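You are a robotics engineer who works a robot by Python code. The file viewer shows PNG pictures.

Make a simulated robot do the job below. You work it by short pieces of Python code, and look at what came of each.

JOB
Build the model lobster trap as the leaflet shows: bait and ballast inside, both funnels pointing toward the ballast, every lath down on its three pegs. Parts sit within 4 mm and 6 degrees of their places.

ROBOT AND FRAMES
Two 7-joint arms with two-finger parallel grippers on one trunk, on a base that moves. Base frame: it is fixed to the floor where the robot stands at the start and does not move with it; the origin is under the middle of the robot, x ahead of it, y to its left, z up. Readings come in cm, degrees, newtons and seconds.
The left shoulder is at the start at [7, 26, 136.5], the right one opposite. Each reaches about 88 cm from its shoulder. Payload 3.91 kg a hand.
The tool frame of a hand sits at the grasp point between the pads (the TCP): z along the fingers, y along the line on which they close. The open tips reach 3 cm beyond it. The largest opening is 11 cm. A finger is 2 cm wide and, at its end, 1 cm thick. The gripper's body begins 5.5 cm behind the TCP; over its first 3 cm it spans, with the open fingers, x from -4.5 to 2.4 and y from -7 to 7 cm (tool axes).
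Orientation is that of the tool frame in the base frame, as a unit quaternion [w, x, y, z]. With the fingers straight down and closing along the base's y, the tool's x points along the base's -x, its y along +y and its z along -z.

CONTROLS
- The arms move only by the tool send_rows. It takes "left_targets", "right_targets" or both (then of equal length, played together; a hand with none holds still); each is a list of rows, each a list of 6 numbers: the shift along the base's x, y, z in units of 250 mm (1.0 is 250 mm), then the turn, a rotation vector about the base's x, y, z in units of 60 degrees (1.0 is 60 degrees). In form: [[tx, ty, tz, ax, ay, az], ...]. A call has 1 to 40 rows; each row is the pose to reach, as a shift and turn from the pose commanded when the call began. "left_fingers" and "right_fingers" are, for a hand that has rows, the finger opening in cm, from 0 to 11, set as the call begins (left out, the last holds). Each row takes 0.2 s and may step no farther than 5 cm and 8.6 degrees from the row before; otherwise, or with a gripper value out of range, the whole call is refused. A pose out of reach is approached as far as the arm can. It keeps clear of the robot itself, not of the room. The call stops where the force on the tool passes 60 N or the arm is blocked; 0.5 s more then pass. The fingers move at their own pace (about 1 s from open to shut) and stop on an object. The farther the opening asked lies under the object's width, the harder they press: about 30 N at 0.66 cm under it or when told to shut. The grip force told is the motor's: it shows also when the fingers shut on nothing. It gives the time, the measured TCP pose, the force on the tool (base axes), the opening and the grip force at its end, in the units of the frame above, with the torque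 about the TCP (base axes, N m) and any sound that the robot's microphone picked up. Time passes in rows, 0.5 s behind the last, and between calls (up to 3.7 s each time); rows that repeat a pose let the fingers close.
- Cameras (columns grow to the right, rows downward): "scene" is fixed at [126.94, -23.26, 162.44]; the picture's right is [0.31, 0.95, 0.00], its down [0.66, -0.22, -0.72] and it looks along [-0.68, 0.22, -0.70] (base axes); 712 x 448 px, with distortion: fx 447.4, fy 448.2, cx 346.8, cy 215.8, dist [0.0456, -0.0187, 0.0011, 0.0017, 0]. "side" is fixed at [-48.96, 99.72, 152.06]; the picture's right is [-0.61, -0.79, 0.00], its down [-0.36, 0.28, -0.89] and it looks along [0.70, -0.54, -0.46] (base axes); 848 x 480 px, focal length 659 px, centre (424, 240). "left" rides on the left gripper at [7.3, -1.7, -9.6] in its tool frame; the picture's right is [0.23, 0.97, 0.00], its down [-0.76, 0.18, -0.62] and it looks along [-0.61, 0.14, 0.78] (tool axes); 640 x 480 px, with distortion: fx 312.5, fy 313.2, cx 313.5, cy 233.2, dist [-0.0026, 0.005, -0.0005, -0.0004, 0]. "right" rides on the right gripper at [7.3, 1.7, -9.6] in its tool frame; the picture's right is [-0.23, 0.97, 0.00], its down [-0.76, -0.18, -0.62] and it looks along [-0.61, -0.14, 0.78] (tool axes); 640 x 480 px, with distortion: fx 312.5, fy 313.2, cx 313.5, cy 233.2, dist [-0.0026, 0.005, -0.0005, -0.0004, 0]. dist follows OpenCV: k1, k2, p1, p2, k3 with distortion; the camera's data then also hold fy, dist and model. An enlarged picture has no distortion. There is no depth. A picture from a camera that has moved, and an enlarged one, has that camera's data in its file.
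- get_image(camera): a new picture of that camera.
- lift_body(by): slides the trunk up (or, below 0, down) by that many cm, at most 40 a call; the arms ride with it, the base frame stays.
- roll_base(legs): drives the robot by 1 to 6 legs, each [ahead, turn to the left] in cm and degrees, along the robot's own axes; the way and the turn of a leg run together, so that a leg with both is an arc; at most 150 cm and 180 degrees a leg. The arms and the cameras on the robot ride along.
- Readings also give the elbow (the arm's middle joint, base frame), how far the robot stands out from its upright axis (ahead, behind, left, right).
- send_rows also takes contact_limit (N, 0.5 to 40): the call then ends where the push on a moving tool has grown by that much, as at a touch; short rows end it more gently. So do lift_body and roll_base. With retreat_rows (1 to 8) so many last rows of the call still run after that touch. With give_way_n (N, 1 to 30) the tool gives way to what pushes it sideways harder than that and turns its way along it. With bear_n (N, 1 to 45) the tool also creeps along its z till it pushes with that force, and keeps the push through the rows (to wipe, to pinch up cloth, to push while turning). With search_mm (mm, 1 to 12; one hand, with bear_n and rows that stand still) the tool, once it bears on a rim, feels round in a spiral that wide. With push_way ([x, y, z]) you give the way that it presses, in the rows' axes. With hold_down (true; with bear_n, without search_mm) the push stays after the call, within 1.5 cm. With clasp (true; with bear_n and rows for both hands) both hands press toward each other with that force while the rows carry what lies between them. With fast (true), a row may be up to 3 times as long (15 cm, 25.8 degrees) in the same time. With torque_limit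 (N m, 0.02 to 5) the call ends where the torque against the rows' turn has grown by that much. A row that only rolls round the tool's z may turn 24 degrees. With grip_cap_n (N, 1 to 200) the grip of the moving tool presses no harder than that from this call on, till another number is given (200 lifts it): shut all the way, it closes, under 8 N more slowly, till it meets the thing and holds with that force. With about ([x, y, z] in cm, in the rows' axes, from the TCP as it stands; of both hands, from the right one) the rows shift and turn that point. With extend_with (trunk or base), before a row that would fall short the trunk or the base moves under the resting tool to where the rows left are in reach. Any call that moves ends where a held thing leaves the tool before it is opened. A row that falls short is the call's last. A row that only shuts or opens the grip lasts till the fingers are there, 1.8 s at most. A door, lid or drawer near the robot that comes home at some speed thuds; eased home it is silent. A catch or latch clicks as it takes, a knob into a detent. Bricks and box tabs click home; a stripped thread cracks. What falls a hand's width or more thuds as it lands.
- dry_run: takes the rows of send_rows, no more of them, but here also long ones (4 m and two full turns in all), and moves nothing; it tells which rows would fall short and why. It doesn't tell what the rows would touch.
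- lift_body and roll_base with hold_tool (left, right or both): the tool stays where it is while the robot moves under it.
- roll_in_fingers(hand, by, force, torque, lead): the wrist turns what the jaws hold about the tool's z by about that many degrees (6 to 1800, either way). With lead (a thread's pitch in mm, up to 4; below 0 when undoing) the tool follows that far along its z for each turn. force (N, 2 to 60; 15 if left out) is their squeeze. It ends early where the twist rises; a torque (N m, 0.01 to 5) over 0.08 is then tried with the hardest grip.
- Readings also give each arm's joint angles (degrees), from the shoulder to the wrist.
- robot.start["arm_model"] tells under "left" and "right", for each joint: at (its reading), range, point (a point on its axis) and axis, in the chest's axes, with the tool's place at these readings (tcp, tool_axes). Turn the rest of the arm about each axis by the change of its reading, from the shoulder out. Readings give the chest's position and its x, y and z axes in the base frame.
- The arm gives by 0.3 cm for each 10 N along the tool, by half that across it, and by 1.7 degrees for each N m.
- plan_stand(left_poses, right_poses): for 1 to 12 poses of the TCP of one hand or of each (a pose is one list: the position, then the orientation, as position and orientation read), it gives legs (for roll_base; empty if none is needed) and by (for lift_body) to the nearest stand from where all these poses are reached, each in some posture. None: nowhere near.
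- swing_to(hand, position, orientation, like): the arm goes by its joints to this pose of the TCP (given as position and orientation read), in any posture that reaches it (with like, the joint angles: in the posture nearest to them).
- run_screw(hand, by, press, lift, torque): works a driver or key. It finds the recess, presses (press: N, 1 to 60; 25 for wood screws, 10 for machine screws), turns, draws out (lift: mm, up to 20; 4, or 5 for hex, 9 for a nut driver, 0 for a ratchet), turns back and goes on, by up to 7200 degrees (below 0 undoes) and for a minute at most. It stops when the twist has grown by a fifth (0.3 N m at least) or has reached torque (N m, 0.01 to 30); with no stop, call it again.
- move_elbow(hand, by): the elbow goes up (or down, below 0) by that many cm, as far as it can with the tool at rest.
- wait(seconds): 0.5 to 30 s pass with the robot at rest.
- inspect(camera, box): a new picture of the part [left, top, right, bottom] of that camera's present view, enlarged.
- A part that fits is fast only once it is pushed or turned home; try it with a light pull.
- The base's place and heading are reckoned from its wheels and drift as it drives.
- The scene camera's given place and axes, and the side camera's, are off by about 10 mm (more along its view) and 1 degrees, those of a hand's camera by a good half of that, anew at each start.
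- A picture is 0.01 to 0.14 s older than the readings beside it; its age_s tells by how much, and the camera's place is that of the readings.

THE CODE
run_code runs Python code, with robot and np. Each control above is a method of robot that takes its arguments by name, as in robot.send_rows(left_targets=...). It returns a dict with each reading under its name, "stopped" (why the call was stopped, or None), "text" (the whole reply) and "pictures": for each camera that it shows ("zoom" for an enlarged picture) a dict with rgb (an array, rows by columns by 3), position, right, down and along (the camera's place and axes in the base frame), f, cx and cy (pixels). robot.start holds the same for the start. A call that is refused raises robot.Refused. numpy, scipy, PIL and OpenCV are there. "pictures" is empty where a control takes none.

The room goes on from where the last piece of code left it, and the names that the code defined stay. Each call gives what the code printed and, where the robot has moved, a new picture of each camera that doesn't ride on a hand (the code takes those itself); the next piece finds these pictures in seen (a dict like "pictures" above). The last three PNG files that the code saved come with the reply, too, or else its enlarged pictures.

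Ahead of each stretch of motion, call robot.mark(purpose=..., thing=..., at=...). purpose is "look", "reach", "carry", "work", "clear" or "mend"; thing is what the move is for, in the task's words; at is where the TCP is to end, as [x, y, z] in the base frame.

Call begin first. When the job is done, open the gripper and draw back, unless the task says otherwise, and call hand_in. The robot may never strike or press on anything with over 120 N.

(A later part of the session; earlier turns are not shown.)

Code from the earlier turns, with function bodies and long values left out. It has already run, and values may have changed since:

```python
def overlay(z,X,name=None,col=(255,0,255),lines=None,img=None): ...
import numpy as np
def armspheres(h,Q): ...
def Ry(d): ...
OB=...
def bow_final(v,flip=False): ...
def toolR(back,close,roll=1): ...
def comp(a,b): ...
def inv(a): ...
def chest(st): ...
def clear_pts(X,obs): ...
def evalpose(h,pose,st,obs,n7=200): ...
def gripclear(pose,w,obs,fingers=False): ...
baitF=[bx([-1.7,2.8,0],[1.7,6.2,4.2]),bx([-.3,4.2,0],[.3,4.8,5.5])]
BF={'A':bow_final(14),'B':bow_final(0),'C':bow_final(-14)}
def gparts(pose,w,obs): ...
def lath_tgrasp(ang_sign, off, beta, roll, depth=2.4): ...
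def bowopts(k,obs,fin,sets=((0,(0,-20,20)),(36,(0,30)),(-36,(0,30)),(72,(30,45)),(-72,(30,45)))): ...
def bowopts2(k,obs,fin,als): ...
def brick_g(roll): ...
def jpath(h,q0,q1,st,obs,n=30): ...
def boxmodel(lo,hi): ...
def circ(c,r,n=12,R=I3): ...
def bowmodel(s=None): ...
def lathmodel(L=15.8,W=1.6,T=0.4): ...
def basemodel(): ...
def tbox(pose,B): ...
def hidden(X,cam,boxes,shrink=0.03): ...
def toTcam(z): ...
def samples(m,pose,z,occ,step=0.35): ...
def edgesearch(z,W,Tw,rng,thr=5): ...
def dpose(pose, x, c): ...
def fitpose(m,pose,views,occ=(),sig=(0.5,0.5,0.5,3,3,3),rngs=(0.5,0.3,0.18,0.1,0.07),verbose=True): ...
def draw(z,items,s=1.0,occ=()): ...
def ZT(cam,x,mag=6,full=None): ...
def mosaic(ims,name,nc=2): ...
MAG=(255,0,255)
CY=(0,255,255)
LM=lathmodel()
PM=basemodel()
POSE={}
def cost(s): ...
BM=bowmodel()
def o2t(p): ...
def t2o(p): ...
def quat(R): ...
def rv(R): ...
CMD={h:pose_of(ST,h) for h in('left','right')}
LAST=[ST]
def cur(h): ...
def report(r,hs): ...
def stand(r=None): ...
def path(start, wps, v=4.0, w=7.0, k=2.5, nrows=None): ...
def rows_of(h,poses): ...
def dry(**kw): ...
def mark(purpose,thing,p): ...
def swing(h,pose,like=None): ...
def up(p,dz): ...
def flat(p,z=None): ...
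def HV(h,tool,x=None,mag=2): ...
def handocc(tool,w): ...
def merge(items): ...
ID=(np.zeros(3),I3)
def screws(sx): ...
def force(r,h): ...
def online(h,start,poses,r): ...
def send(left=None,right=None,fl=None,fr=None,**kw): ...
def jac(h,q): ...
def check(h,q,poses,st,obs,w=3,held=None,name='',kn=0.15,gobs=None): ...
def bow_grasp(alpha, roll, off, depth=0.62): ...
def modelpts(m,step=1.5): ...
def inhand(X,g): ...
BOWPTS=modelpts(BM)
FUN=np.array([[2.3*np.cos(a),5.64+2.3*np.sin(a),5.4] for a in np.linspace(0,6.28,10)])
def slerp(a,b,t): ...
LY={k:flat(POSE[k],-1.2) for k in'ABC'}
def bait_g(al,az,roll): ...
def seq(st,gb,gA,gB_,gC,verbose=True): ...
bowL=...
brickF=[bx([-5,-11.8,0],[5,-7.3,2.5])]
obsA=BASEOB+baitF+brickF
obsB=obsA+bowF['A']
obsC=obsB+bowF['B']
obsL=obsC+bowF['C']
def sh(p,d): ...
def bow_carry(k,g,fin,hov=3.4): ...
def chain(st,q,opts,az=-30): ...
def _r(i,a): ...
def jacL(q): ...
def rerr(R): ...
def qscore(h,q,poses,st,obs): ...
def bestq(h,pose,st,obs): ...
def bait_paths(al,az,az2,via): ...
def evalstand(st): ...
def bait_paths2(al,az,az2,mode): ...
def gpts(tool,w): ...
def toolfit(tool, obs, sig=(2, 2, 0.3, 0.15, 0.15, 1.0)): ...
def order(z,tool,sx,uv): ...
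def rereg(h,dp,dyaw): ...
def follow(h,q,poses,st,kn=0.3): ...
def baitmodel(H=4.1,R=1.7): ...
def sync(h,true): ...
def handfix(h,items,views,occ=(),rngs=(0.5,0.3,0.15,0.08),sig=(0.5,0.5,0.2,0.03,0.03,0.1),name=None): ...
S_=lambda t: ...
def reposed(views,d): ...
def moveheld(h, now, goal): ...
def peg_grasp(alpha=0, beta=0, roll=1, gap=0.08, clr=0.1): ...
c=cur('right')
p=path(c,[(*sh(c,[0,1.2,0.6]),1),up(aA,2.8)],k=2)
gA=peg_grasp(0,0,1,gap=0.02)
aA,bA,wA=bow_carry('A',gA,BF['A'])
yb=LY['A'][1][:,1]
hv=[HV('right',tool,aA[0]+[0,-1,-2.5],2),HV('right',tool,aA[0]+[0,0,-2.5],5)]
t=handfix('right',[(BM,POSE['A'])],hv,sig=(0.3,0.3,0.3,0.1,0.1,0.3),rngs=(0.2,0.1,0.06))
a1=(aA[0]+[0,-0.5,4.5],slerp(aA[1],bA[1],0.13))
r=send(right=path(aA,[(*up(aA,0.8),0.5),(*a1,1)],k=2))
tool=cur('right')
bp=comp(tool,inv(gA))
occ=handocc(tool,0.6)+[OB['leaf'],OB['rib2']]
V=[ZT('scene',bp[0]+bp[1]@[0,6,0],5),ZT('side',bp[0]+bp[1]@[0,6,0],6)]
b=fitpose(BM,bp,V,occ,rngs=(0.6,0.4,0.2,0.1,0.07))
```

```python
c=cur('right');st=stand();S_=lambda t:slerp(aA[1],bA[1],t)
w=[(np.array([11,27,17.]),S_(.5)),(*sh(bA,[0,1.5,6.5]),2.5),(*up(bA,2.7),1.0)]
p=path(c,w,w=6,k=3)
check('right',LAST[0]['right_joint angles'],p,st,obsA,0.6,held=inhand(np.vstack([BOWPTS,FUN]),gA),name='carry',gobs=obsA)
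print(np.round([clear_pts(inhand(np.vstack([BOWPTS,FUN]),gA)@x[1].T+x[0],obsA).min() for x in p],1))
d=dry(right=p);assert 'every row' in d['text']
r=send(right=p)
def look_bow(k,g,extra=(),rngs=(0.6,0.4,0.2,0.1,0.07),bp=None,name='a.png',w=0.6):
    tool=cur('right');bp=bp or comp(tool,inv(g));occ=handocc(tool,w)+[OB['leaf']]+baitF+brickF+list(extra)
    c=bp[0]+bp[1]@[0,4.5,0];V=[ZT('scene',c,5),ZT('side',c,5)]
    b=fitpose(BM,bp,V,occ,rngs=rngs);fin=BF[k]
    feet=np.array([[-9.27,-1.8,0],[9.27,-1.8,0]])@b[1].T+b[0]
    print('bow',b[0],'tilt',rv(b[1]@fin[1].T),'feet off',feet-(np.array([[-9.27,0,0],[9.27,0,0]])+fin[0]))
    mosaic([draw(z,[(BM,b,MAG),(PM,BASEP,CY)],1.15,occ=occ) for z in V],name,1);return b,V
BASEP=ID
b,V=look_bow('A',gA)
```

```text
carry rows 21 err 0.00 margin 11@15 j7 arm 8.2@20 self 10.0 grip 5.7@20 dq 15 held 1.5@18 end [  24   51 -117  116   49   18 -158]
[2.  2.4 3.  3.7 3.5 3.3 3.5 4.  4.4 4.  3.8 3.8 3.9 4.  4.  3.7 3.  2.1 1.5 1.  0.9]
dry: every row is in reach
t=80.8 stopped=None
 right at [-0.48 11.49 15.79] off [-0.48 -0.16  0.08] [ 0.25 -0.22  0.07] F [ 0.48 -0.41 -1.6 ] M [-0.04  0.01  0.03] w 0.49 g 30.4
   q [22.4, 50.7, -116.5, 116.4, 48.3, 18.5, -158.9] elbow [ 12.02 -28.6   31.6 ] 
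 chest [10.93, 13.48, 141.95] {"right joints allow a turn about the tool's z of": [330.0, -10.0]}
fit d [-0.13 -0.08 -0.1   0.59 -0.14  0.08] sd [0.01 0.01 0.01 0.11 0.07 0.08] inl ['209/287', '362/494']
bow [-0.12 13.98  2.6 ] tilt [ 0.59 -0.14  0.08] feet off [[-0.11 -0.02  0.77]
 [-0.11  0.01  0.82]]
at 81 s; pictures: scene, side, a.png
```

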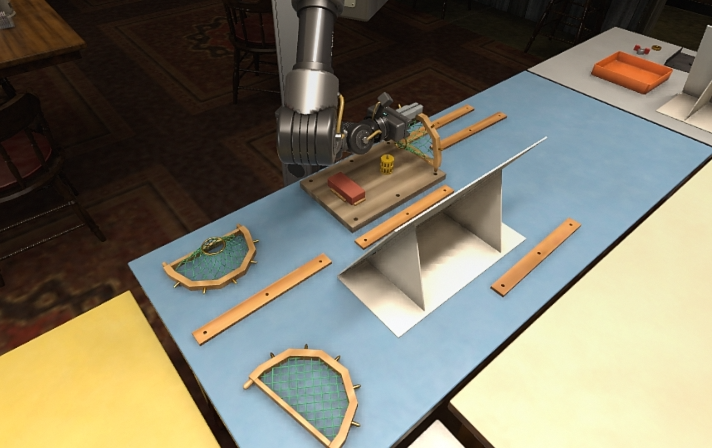

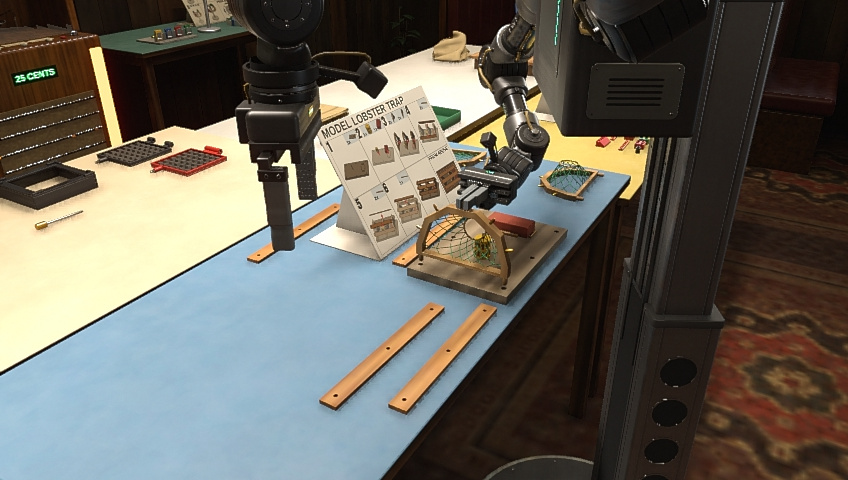

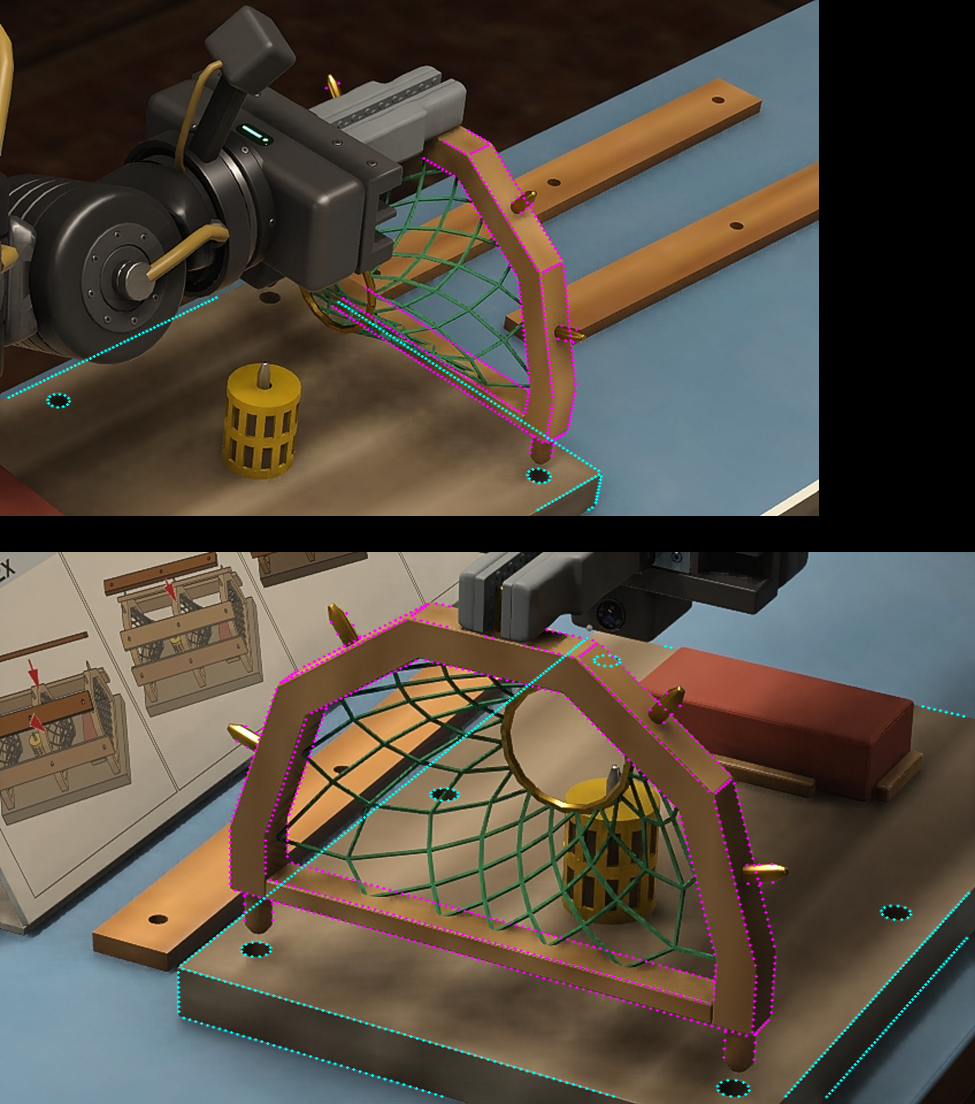

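```python
BF={'A':bow_final(14.01),'B':bow_final(0),'C':bow_final(-14.01)}
def insert_bow(k,b,lim=8,end=-0.1):
    g=lambda z:moveheld('right',b,up(BF[k],z));z0=b[0][2]
    p=path(cur('right'),[(*g(z0-0.3),0.12),(*g(1.2),0.11),(*g(end),0.16)],k=1.5)+[g(end)]
    return send(right=p,contact_limit=lim)
h0=comp(inv(cur('right')),b)
r=insert_bow('A',b)
b,V=look_bow('A',gA,bp=comp(cur('right'),h0),rngs=(0.3,0.2,0.1,0.07))
```

```text
t=85.8 stopped=None
 right at [-0.34 11.73 13.23] off [-0.49 -0.09  0.19] [0.46 0.06 0.27] F [-0.96 -0.26  3.7 ] M [ 0.01 -0.04 -0.01] w 0.49 g 29.8
   q [21.7, 48.1, -116.5, 110.3, 50.0, 20.3, -155.5] elbow [ 11.5  -27.33  30.34] 
 chest [10.92, 13.49, 142.17] {"right joints allow a turn about the tool's z of": [330.0, -20.0]}
fit d [-0.01  0.    0.11  0.02 -0.   -0.18] sd [0.01 0.01 0.01 0.1  0.08 0.08] inl ['187/283', '352/493']
bow [-0.01 14.02  0.01] tilt [ 0.02 -0.   -0.18] feet off [[-0.01  0.03 -1.79]
 [-0.01 -0.02 -1.79]]
at 86 s; pictures: scene, side, a.png
```

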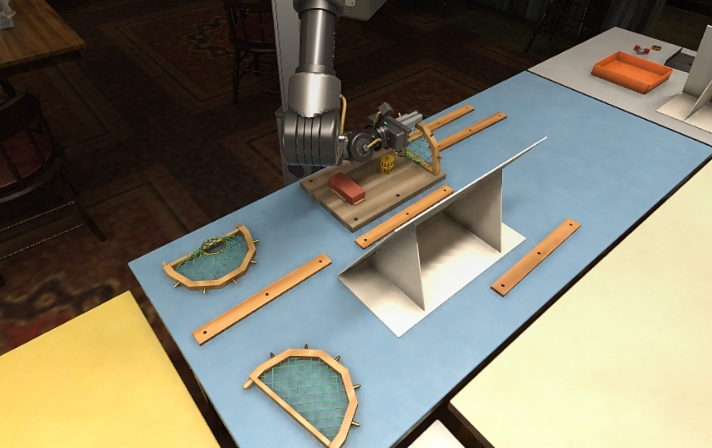

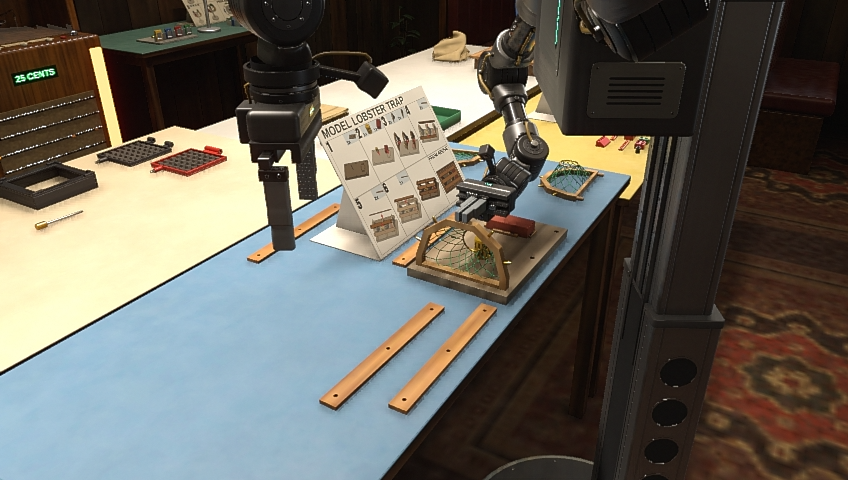

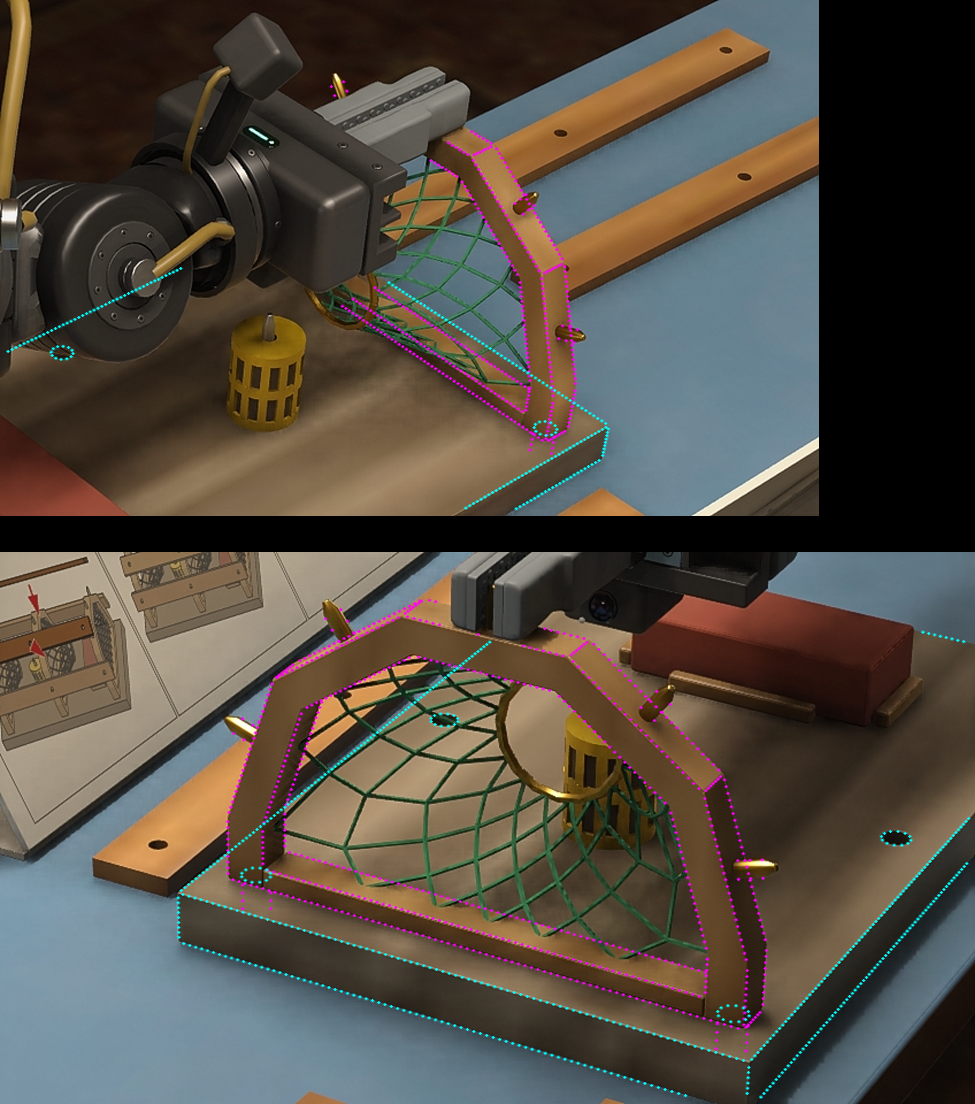

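```python
c=cur('right');mark('work','funnel bow',c[0])
r=send(right=path(c,[(*up(c,-0.4),0.12)],k=1)+[up(c,-0.4)]*2)
print([l for l in r['text'].split('\n') if 'sound' in l or 'click' in l or 'hear' in l])
r=send(right=path(cur('right'),[(*up(c,0.3),0.2)],k=1)+[up(c,0.3)]*2)
b,V=look_bow('A',gA,bp=BF['A'],rngs=(0.3,0.2,0.1,0.07))
```

```text
t=87.3 stopped=None
 right at [-0.34 11.76 13.18] off [-0.49 -0.06  0.54] [ 1.38 -0.01  0.15] F [-0.52 -0.76 13.6 ] M [ 0.28 -0.    0.04] w 0.49 g 29.7
   q [21.3, 47.8, -116.2, 109.5, 50.4, 21.3, -155.0] elbow [ 11.33 -27.26  30.28] 
 chest [10.88, 13.47, 142.17] {'left_mean force': [-0.55, 0.25, -0.23], 'right_mean force': [-0.24, -1.3, 14.77], "right joints allow a turn about the tool's z of": [330.0, -20.0]}
[]
t=88.8 stopped=None
 right at [-0.38 11.77 13.35] off [-0.53 -0.05  0.01] [0.35 0.08 0.15] F [-0.28 -0.43 -0.2 ] M [ 0.01 -0.   -0.02] w 0.49 g 29.5
   q [21.7, 48.4, -116.5, 110.9, 49.8, 20.0, -155.8] elbow [ 11.62 -27.4   30.97] 
 chest [10.96, 13.53, 142.16] {'left_mean force': [0.05, 0.13, 0.52], 'right_mean force': [-0.08, 0.12, -0.83], "right joints allow a turn about the tool's z of": [330.0, -20.0]}
fit d [-0.01 -0.02  0.23  0.07  0.09 -0.16] sd [0.01 0.01 0.01 0.11 0.09 0.08] inl ['188/285', '314/493']
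bow [-0.02 14.    0.23] tilt [ 0.07  0.09 -0.16] feet off [[-0.02  0.02 -1.56]
 [-0.02 -0.04 -1.59]]
at 89 s; pictures: scene, side, a.png
```

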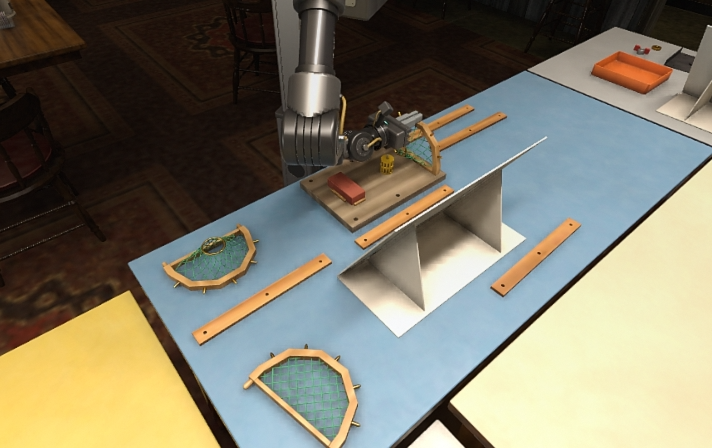

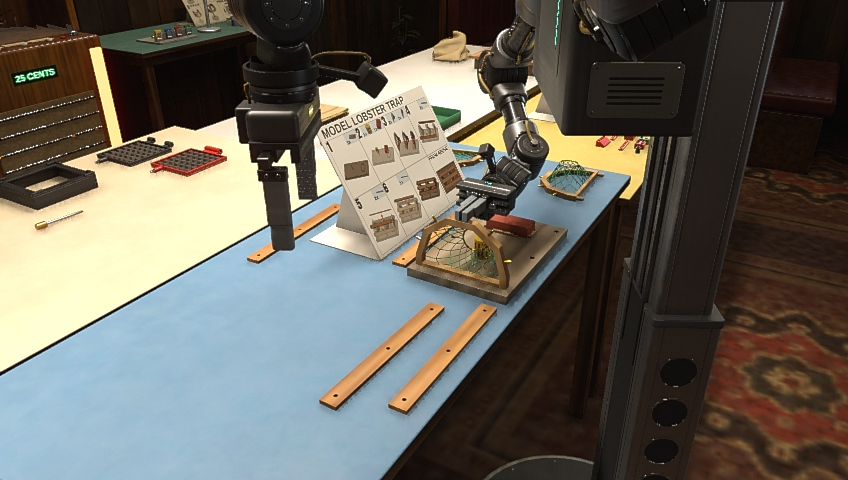

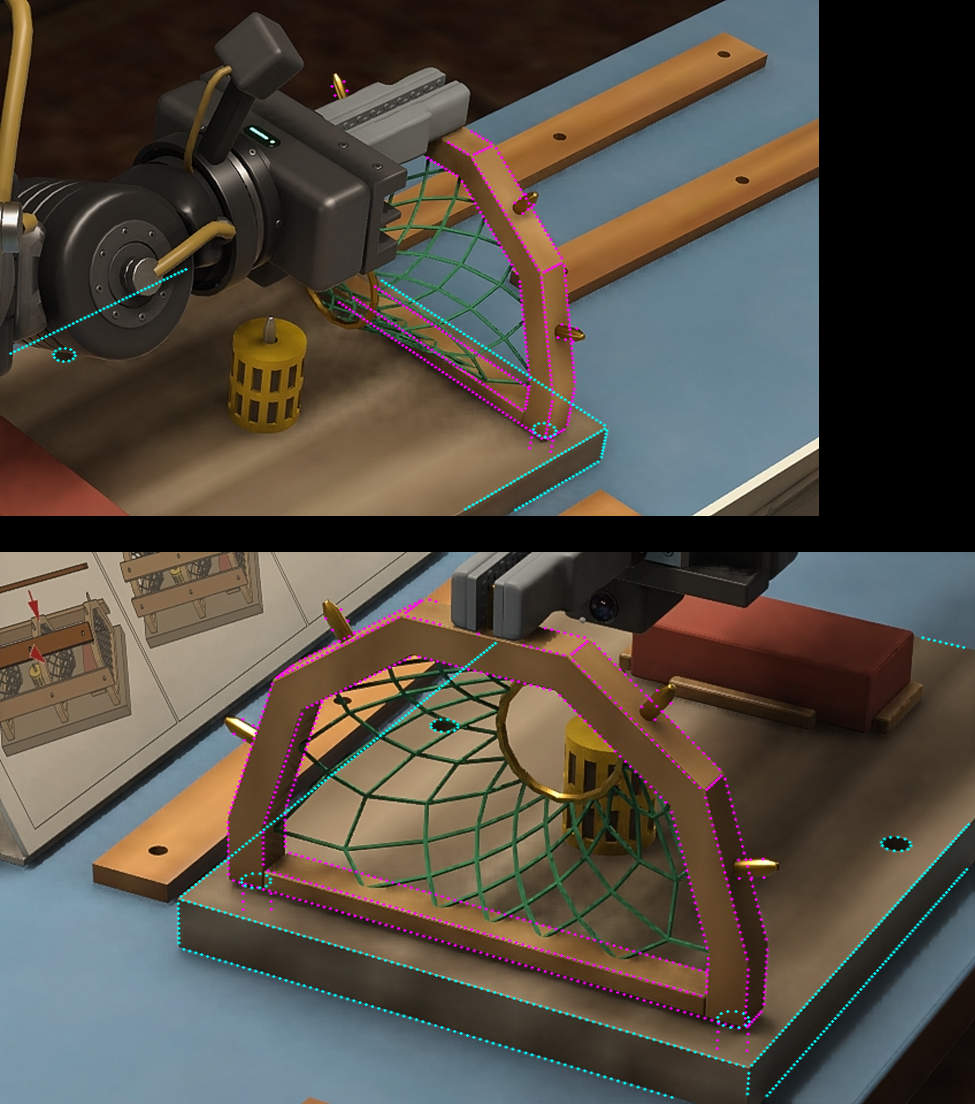

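```python
c=cur('right');dn=up(c,-0.26)
r=send(right=path(c,[(*dn,0.15)],k=1))
mark('clear','funnel bow',up(dn,7)[0])
r=send(right=[dn]*2,fr=2.0)
q0=r['right_joint angles'];S1=stand()
ret=sh(dn,[0,-5,7.5])
def bow_carry(k,g,fin,hov=2.7):
    a=comp(LY[k],g);b=comp(fin,g);S_=lambda t:slerp(a[1],b[1],t)
    mid={'B':np.array([2,-27,19.]),'C':np.array([13,-39,19.])}[k]
    return a,b,[(*up(a,0.8),0.6),(a[0]+[0,0,6.5],S_(.12),2),(mid,S_(.6)),(*sh(b,[0,-2,hov+3.5]),3),(*up(b,hov),1.0)]
qr=check('right',q0,path(dn,[up(dn,2.5),ret]),S1,obsB,2,name='retreat')
relR=comp(inv(chest(S1)),ret)
for st in([-20.3,12.5,-1,56],[-23,12,5,56],[-20.3,12.5,-8,56]):
  for rB,rC in((1,1),(-1,1),(-1,-1),(1,-1)):
    print(st,rB,rC);last=comp(chest(st),relR);q=qr;dep=[]
    for k,obs,roll in(('B',obsB,rB),('C',obsC,rC)):
        g=peg_grasp(0,0,roll,0.02);a,b,w=bow_carry(k,g,BF[k])
        if k=='C': dep=dep+[(np.array([12,-36,16.]),slerp(last[1],a[1],0.6))]
        q=check('right',q,path(last,dep+[up(a,10),up(a,2.8),a]),st,obs,2,name='  '+k+' pick')
        q=check('right',q,path(a,w+[b]),st,obs,0.6,held=inhand(BOWPTS,g),name='  '+k+' carry',gobs=obs)
        last=b;dep=[up(b,2.5),sh(b,[0,-6,6])]
```

```text
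t=89.6 stopped=None
 right at [-0.35 11.69 13.23] off [-0.5  -0.13  0.15] [0.39 0.01 0.09] F [ 0.32 -0.56  0.9 ] M [-0.01 -0.06  0.  ] w 0.49 g 30.1
   q [21.5, 48.2, -116.3, 110.4, 49.9, 20.2, -155.6] elbow [ 11.62 -27.42  30.24] 
 chest [10.96, 13.53, 142.17] {"right joints allow a turn about the tool's z of": [330.0, -20.0]}
t=90.4 stopped=None
 right at [-0.34 11.7  13.22] off [-0.49 -0.12  0.14] [ 0.44 -0.05  0.15] F [-0.2  -0.24  0.9 ] M [0. 0. 0.] w 1.98 g 0.0
   q [21.6, 48.2, -116.3, 110.4, 49.9, 20.2, -155.6] elbow [ 11.62 -27.42  30.24] 
 chest [10.96, 13.53, 142.16] {'left_mean force': [0.31, 0.42, -0.28], 'right_mean force': [-0.02, -0.09, 0.39], "right joints allow a turn about the tool's z of": [330.0, -20.0]}
retreat rows 5 err 0.00 margin 10@4 j7 arm 6.6@0 self 10.5 grip 2.8@0 dq 6 end [  25   61 -121  126   47   21 -162]
[-20.3, 12.5, -1, 56] 1 1
  B pick rows 20 err 0.00 margin 11@0 j7 arm 14.0@19 self 10.7 grip 8.7@19 dq 10 end [  45   76 -101   90  -36  -10  -82]
  B carry rows 28 err 0.00 margin 14@24 j7 arm 7.7@27 self 13.6 grip 6.0@27 dq 5 held 0.2@25 end [  32   55 -112  108   15   38 -157]
  C pick rows 21 err 0.56 margin 0@10 j7 arm 4.0@20 self 15.4 grip 2.9@0 dq 9 end [  71   33 -135   41  -36   25 -166]
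  C carry rows 26 err 0.26 margin 0@10 j7 arm 4.0@0 self 15.4 grip 4.4@1 dq 8 held 0.2@23 end [  41   65 -128   97   29   59 -149]
[-20.3, 12.5, -1, 56] -1 1
  B pick rows 25 err 45.85 margin 0@5 j3 arm 12.6@24 self 10.8 grip 8.7@24 dq 10 end [  99   62 -147   91  -19   19 -172]
  B carry rows 28 err 85.38 margin 0@0 j3 arm 8.1@27 self 13.2 grip 1.7@27 dq 60 held 0.2@25 end [  45   45 -139  110   51   21 -172]
  C pick rows 32 err 81.98 margin 0@0 j3 arm 4.0@31 self 13.1 grip 2.4@26 dq 61 end [  71   33 -138   42  -34   25 -163]
  C carry rows 26 err 0.26 margin 0@10 j7 arm 4.0@0 self 15.4 grip 4.4@1 dq 8 held 0.2@23 end [  41   65 -128   97   29   59 -149]
[-20.3, 12.5, -1, 56] -1 -1
  B pick rows 25 err 45.85 margin 0@5 j3 arm 12.6@24 self 10.8 grip 8.7@24 dq 10 end [  99   62 -147   91  -19   19 -172]
  B carry rows 28 err 85.38 margin 0@0 j3 arm 8.1@27 self 13.2 grip 1.7@27 dq 60 held 0.2@25 end [  45   45 -139  110   51   21 -172]
  C pick rows 21 err 94.56 margin 0@0 j3 arm 6.0@20 self 13.1 grip 2.5@0 dq 70 end [ 60  29 -88  15 -61   5 -26]
  C carry rows 26 err 0.00 margin 1@8 j5 arm 6.3@0 self 13.9 grip 6.2@25 dq 10 held 0.2@23 end [ -2  65 -56  97 -29  59   4]
[-20.3, 12.5, -1, 56] 1 -1
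  B pick rows 20 err 0.00 margin 11@0 j7 arm 14.0@19 self 10.7 grip 8.7@19 dq 10 end [  45   76 -101   90  -36  -10  -82]
  B carry rows 28 err 0.00 margin 14@24 j7 arm 7.7@27 self 13.6 grip 6.0@27 dq 5 held 0.2@25 end [  32   55 -112  108   15   38 -157]
  C pick rows 32 err 0.00 margin 14@1 j7 arm 6.0@31 self 14.1 grip 2.9@0 dq 13 end [ 60  31 -93  20 -60   7 -21]
  C carry rows 26 err 0.00 margin 6@8 j5 arm 6.2@0 self 14.2 grip 6.2@25 dq 10 held 0.2@23 end [  3  67 -64  97 -22  60   8]
[-23, 12, 5, 56] 1 1
  B pick rows 21 err 0.00 margin 11@0 j7 arm 14.0@20 self 10.7 grip 8.7@20 dq 10 end [ 40  79 -99  90 -31  -8 -79]
  B carry rows 28 err 0.00 margin 16@23 j7 arm 7.7@27 self 14.4 grip 6.0@27 dq 6 held 0.2@25 end [  29   57 -111  107   21   38 -155]
  C pick rows 21 err 0.67 margin 0@11 j7 arm 3.9@20 self 16.2 grip 2.9@0 dq 9 end [  69   39 -132   41  -36   25 -166]
  C carry rows 26 err 0.76 margin 0@10 j7 arm 4.0@0 self 16.3 grip 4.4@1 dq 10 held 0.2@23 end [  37   66 -129   96   41   59 -143]
[-23, 12, 5, 56] -1 1
  B pick rows 25 err 45.28 margin 0@5 j3 arm 13.4@24 self 10.8 grip 8.7@24 dq 10 end [  97   69 -147   89  -20   18 -172]
  B carry rows 28 err 82.57 margin 0@0 j1 arm 13.5@0 self 15.6 grip 1.7@27 dq 60 held 0.2@25 end [ -66  144   -9  144   31   27 -172]
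  C pick rows 32 err 77.50 margin 0@0 j1 arm 3.9@31 self 16.2 grip 2.4@26 dq 49 end [  69   39 -132   40  -36   25 -167]
  C carry rows 26 err 0.76 margin 0@10 j7 arm 4.0@0 self 16.3 grip 4.4@1 dq 10 held 0.2@23 end [  37   66 -129   96   41   59 -143]
[-23, 12, 5, 56] -1 -1
  B pick rows 25 err 45.28 margin 0@5 j3 arm 13.4@24 self 10.8 grip 8.7@24 dq 10 end [  97   69 -147   89  -20   18 -172]
  B carry rows 28 err 82.57 margin 0@0 j1 arm 13.5@0 self 15.6 grip 1.7@27 dq 60 held 0.2@25 end [ -66  144   -9  144   31   27 -172]
  C pick rows 21 err 86.00 margin 0@0 j1 arm 15.7@6 self 16.5 grip 2.5@0 dq 80 end [ -66  123  -33    2   84   43 -155]
  C carry rows 26 err 91.34 margin 0@0 j1 arm 1.1@21 self 6.6 grip 6.2@25 dq 80 held 0.2@23 end [  18   36   28    4    3  115 -172]
[-23, 12, 5, 56] 1 -1
  B pick rows 21 err 0.00 margin 11@0 j7 arm 14.0@20 self 10.7 grip 8.7@20 dq 10 end [ 40  79 -99  90 -31  -8 -79]
  B carry rows 28 err 0.00 margin 16@23 j7 arm 7.7@27 self 14.4 grip 6.0@27 dq 6 held 0.2@25 end [  29   57 -111  107   21   38 -155]
  C pick rows 32 err 0.00 margin 14@31 j4 arm 5.6@31 self 14.7 grip 2.9@0 dq 13 end [ 59  34 -90  16 -60   9 -23]
  C carry rows 26 err 0.00 margin 4@8 j5 arm 5.9@0 self 14.8 grip 6.2@25 dq 13 held 0.2@23 end [ -9  67 -53  97 -19  61   9]
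[-20.3, 12.5, -8, 56] 1 1
  B pick rows 20 err 0.00 margin 11@0 j7 arm 14.0@19 self 10.7 grip 8.7@19 dq 11 end [  55   67 -105   87  -42  -10  -83]
  B carry rows 28 err 0.00 margin 16@27 j7 arm 7.7@27 self 14.0 grip 6.0@27 dq 5 held 0.2@25 end [  37   50 -112  106    8   39 -156]
  C pick rows 21 err 0.00 margin 2@11 j7 arm 2.5@20 self 12.1 grip 2.9@0 dq 10 end [  67   18 -144   21  -34   38 -164]
  C carry rows 26 err 0.00 margin 3@10 j7 arm 2.6@0 self 12.2 grip 4.4@1 dq 9 held 0.2@23 end [  45   61 -122   96   15   60 -151]
[-20.3, 12.5, -8, 56] -1 1
  B pick rows 26 err 45.23 margin 0@6 j3 arm 10.8@25 self 10.8 grip 8.7@25 dq 10 end [ 100   49 -147   91  -15   22 -172]
  B carry rows 28 err 82.15 margin 0@0 j3 arm 8.3@27 self 12.3 grip 1.7@27 dq 57 held 0.2@25 end [  81   13 -147   99   80   46 -172]
  C pick rows 32 err 81.89 margin 0@0 j3 arm 2.6@31 self 12.1 grip 2.4@26 dq 80 end [  67   18 -144   22  -34   38 -164]
  C carry rows 26 err 0.00 margin 3@10 j7 arm 2.6@0 self 12.2 grip 4.4@1 dq 9 held 0.2@23 end [  45   61 -122   96   15   60 -151]
[-20.3, 12.5, -8, 56] -1 -1
  B pick rows 26 err 45.23 margin 0@6 j3 arm 10.8@25 self 10.8 grip 8.7@25 dq 10 end [ 100   49 -147   91  -15   22 -172]
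  B carry rows 28 err 82.15 margin 0@0 j3 arm 8.3@27 self 12.3 grip 1.7@27 dq 57 held 0.2@25 end [  81   13 -147   99   80   46 -172]
  C pick rows 21 err 95.13 margin 0@0 j3 arm 2.0@20 self 8.2 grip 2.5@0 dq 80 end [  64   16 -142   14  -38   41   11]
  C carry rows 26 err 0.00 margin 6@0 j3 arm 2.1@0 self 11.4 grip 6.2@25 dq 13 held 0.2@23 end [ 17  62 -72  95 -31  59   7]
[-20.3, 12.5, -8, 56] 1 -1
  B pick rows 20 err 0.00 margin 11@0 j7 arm 14.0@19 self 10.7 grip 8.7@19 dq 11 end [  55   67 -105   87  -42  -10  -83]
  B carry rows 28 err 0.00 margin 16@27 j7 arm 7.7@27 self 14.0 grip 6.0@27 dq 5 held 0.2@25 end [  37   50 -112  106    8   39 -156]
  C pick rows 32 err 0.02 margin 5@31 j3 arm 2.0@31 self 11.4 grip 2.9@0 dq 22 end [  64   16 -142   14  -38   41   11]
  C carry rows 26 err 0.00 margin 6@0 j3 arm 2.1@0 self 11.4 grip 6.2@25 dq 13 held 0.2@23 end [ 17  62 -72  95 -31  59   7]
at 90 s; pictures: scene, side
```

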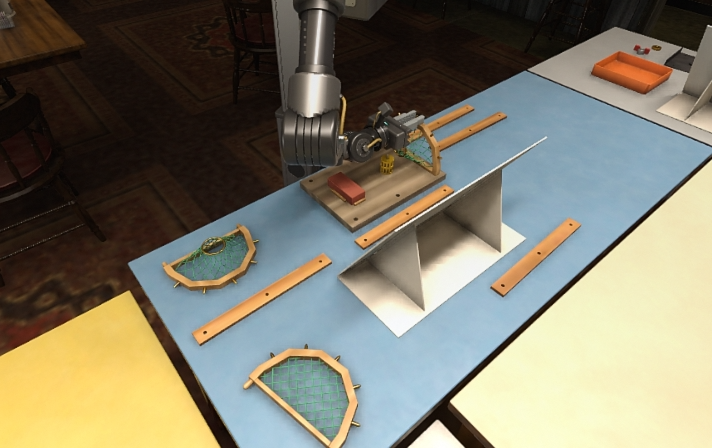

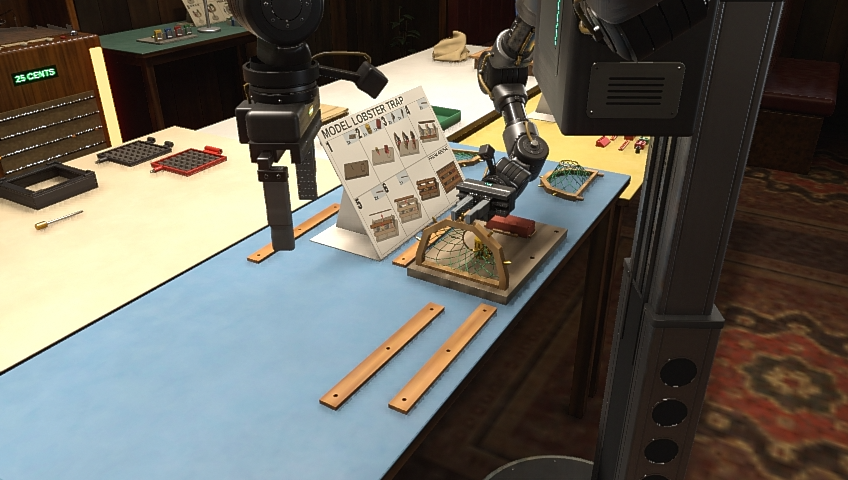

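```python
LYL={k:flat(POSE[k],-1.57) for k in('l1','l2','l3','l4','l5')}
def lath_final(a): R=Ry(a);return np.array([0,0,2.49])+R@[0,0,9.9],R
def lath_grasp(alpha,roll,off=0,clr=0.1):
    a=np.radians(alpha);back=np.array([0,np.sin(a),np.cos(a)]);R=toolR(back,np.array([1.,0,0]),roll)
    return np.array([0,off,-0.4+clr+abs(np.sin(a))])+3*back,R
def bestq(h,pose,st,obs):
    Q,m,cl=evalpose(h,pose,st,obs,400);k=(Q[:,1]<90)&(Q[:,2]<30) if len(Q) else []
    if not np.any(k): return None
    return Q[k][np.argmax(np.minimum(m,cl*4+10)[k])]
def sc1(h,pose,st,obs):
    Q,m,cl=evalpose(h,pose,st,obs,150)
    if len(Q)==0: return -9
    k=(Q[:,1]<90)&(Q[:,2]<30)
    return round(float(np.minimum(np.minimum(m,Q[:,3]-12)/3,cl)[k].max()),1) if k.any() else -9
for st3 in([-20.3,12.5,-1],[-17,13,0],[-17,13,6],[-19,13,-6]):
  for z in(47,52,56):
    st=st3+[z];o={}
    for k,obs,roll in(('B',obsB,1),('C',obsC,-1)):
        g=peg_grasp(0,0,roll,0.02);a,b,w=bow_carry(k,g,BF[k]);q=bestq('right',a,st,obs)
        o[k]=None if q is None else round(float(qscore('right',q,path(a,w+[b]),st,obs)[0]),1)
    o['l5']=[(al,sc1('left',comp(LYL['l5'],lath_grasp(al,1,8)),st,obsL),sc1('left',comp(LYL['l5'],lath_grasp(al,-1,8)),st,obsL)) for al in(0,20)]
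    o['far']=[(off,[sc1('right',comp(lath_final(72),lath_tgrasp(1,off,be,r_)),st,obsL) for r_ in(1,-1)]) for off,be in((-2.6,-15),(-2.4,-30))]
    print(st,o)
```

```text
[-20.3, 12.5, -1, 47] {'B': 2.5, 'C': 3.8, 'l5': [(0, 5.8, 5.0), (20, 10.7, 10.7)], 'far': [(-2.6, [0.2, 0.2]), (-2.4, [1.2, 1.2])]}
[-20.3, 12.5, -1, 52] {'B': 5.0, 'C': 6.3, 'l5': [(0, 5.5, 5.5), (20, 9.6, 9.6)], 'far': [(-2.6, [2.7, 2.7]), (-2.4, [-9, -9])]}
[-20.3, 12.5, -1, 56] {'B': 4.6, 'C': -257.4, 'l5': [(0, 4.3, 4.3), (20, 6.1, 6.1)], 'far': [(-2.6, [5.1, 5.1]), (-2.4, [3.8, 3.8])]}
[-17, 13, 0, 47] {'B': 1.3, 'C': 0.6, 'l5': [(0, 5.0, 5.0), (20, 11.1, 11.1)], 'far': [(-2.6, [-9, -9]), (-2.4, [-9, -9])]}
[-17, 13, 0, 52] {'B': 2.0, 'C': 5.0, 'l5': [(0, 5.8, 5.2), (20, 10.8, 10.8)], 'far': [(-2.6, [1.5, 1.5]), (-2.4, [2.7, 2.7])]}
[-17, 13, 0, 56] {'B': 2.4, 'C': 7.0, 'l5': [(0, 5.3, 4.9), (20, 9.4, 9.4)], 'far': [(-2.6, [-9, -9]), (-2.4, [0.8, 3.8])]}
[-17, 13, 6, 47] {'B': None, 'C': -17.0, 'l5': [(0, 3.7, 3.2), (20, 8.5, 8.5)], 'far': [(-2.6, [-9, -9]), (-2.4, [-9, -9])]}
[-17, 13, 6, 52] {'B': -8.5, 'C': 0.5, 'l5': [(0, 3.4, 3.4), (20, 6.9, 6.9)], 'far': [(-2.6, [0.8, 0.8]), (-2.4, [1.8, 2.0])]}
[-17, 13, 6, 56] {'B': 0.2, 'C': 6.7, 'l5': [(0, 2.2, 2.2), (20, 5.0, 5.0)], 'far': [(-2.6, [1.5, 3.2]), (-2.4, [-9, 3.8])]}
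[-19, 13, -6, 47] {'B': 2.8, 'C': 4.4, 'l5': [(0, 5.0, 5.0), (20, 11.1, 11.2)], 'far': [(-2.6, [0.5, 0.5]), (-2.4, [1.6, 1.6])]}
[-19, 13, -6, 52] {'B': 5.2, 'C': -249.3, 'l5': [(0, 5.8, 5.3), (20, 11.2, 11.2)], 'far': [(-2.6, [3.0, 3.0]), (-2.4, [3.8, 3.8])]}
[-19, 13, -6, 56] {'B': 4.6, 'C': -256.2, 'l5': [(0, 5.8, 5.4), (20, 10.9, 10.9)], 'far': [(-2.6, [5.4, 5.4]), (-2.4, [3.8, 3.8])]}
at 90 s; pictures: none, as the robot has not moved
```

```python
ret=sh(dn,[0,-6,8.0])
p=path(dn,[(*sh(dn,[0,-0.5,2.5]),1),ret],k=2);dry(right=p)
# sweep of the right hand and arm during the turn
q1=check('right',q0,p,S1,obsB,2,name='retreat');relR=comp(inv(chest(S1)),ret);C_,r_=armspheres('right',q1)
for s in[S1[:2]+[S1[2]-a,S1[3]] for a in(0,10,20,32)]+[[-20,10.4,-3.3,S1[3]]]:
    c=chest(s);t_=comp(c,relR);print(np.round(t_[0],1),round(gripclear(t_,2,obsB+bowL['B'],True),1),round((clear_pts(C_@c[1].T+c[0],obsB)-r_).min(),1))
r=send(right=p)
def drive(legs):
    old=chest(stand());rel={h:comp(inv(old),cur(h)) for h in CMD}
    r=robot.roll_base(legs=legs);LAST[0]=r;print(r['robot x, y, heading'],np.round(stand(),2))
    for h in CMD: CMD[h]=t2o(comp(chest(stand()),rel[h]))
    report(r,['right','left']);return r
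mark('reach','funnel bow',comp(LY['B'],peg_grasp(0,0,1,0.02))[0])
r=drive([[0,-32],[7,0]])
tr,tl=cur('right'),cur('left')
V=[ZT('scene',tr[0]-tr[1][:,2]*4,5),ZT('side',tr[0]-tr[1][:,2]*4,5),ZT('side',tl[0]+[0,0,4],4)]
mosaic([overlay(V[0],gpts(tr,2)),overlay(V[1],gpts(tr,2)),overlay(V[2],gpts(tl,11)),draw(HV('left',tl),[(LM,POSE['l5'],MAG),(LM,POSE['l2'],MAG),(PM,ID,MAG)]),draw(HV('right',tr),[(BM,BF['A'],MAG),(LM,POSE['l2'],MAG),(PM,ID,MAG)])],'a.png')
```

```text
dry: every row is in reach
retreat rows 7 err 0.00 margin 10@6 j7 arm 6.0@0 self 10.4 grip 2.5@0 dq 5 end [  25   63 -121  127   47   22 -162]
[ 0.1  5.8 21.1] 8.2 13.8
[-1.2  1.1 21.1] 11.6 14.6
[-3.3 -3.3 21.1] 14.1 15.6
[-6.8 -8.  21.1] 14.6 17.8
[ 0.7 -8.6 21.1] 14.1 16.9
t=92.3 stopped=None
 right at [-0.35  5.62 21.13] off [-0.5  -0.2   0.05] [ 0.14 -0.05 -0.03] F [-0.96 -0.26  0.8 ] M [-0.01  0.01 -0.04] w 1.98 g 0.1
   q [24.3, 62.8, -121.6, 127.6, 47.0, 22.3, -163.1] elbow [ 12.38 -33.78  37.81] 
 chest [11.0, 13.59, 142.03] {"right joints allow a turn about the tool's z of": [330.0, -10.0]}
[17.22, 15.66, 18.6] [-20.67  10.46  -3.7   56.12]
t=95.6 stopped=None
 right at [-0.49 -8.53 21.12] off [-0.31  0.12  0.12] [ 0.2  -0.26  0.22] F [ 0.02 -0.22  0.2 ] M [-0.01  0.    0.  ] w 1.98 g 0.0
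   q [24.2, 62.7, -121.5, 127.5, 46.9, 22.3, -163.0] elbow [-10.39 -48.91  37.75]
 left at [25.78 48.06 39.45] off [-0.2   0.08  0.34] [-0.03 -0.23 -0.14] F [-0.41  0.05  0.6 ] M [-0.   -0.03 -0.01] w 10.99 g 0.1
   q [-35.4, 135.9, 23.2, 120.1, -53.3, 20.7, 150.5] elbow [ 8.45 60.03 77.49] 
 chest [17.4, 15.71, 141.95]
at 96 s; pictures: scene, side, a.png
```

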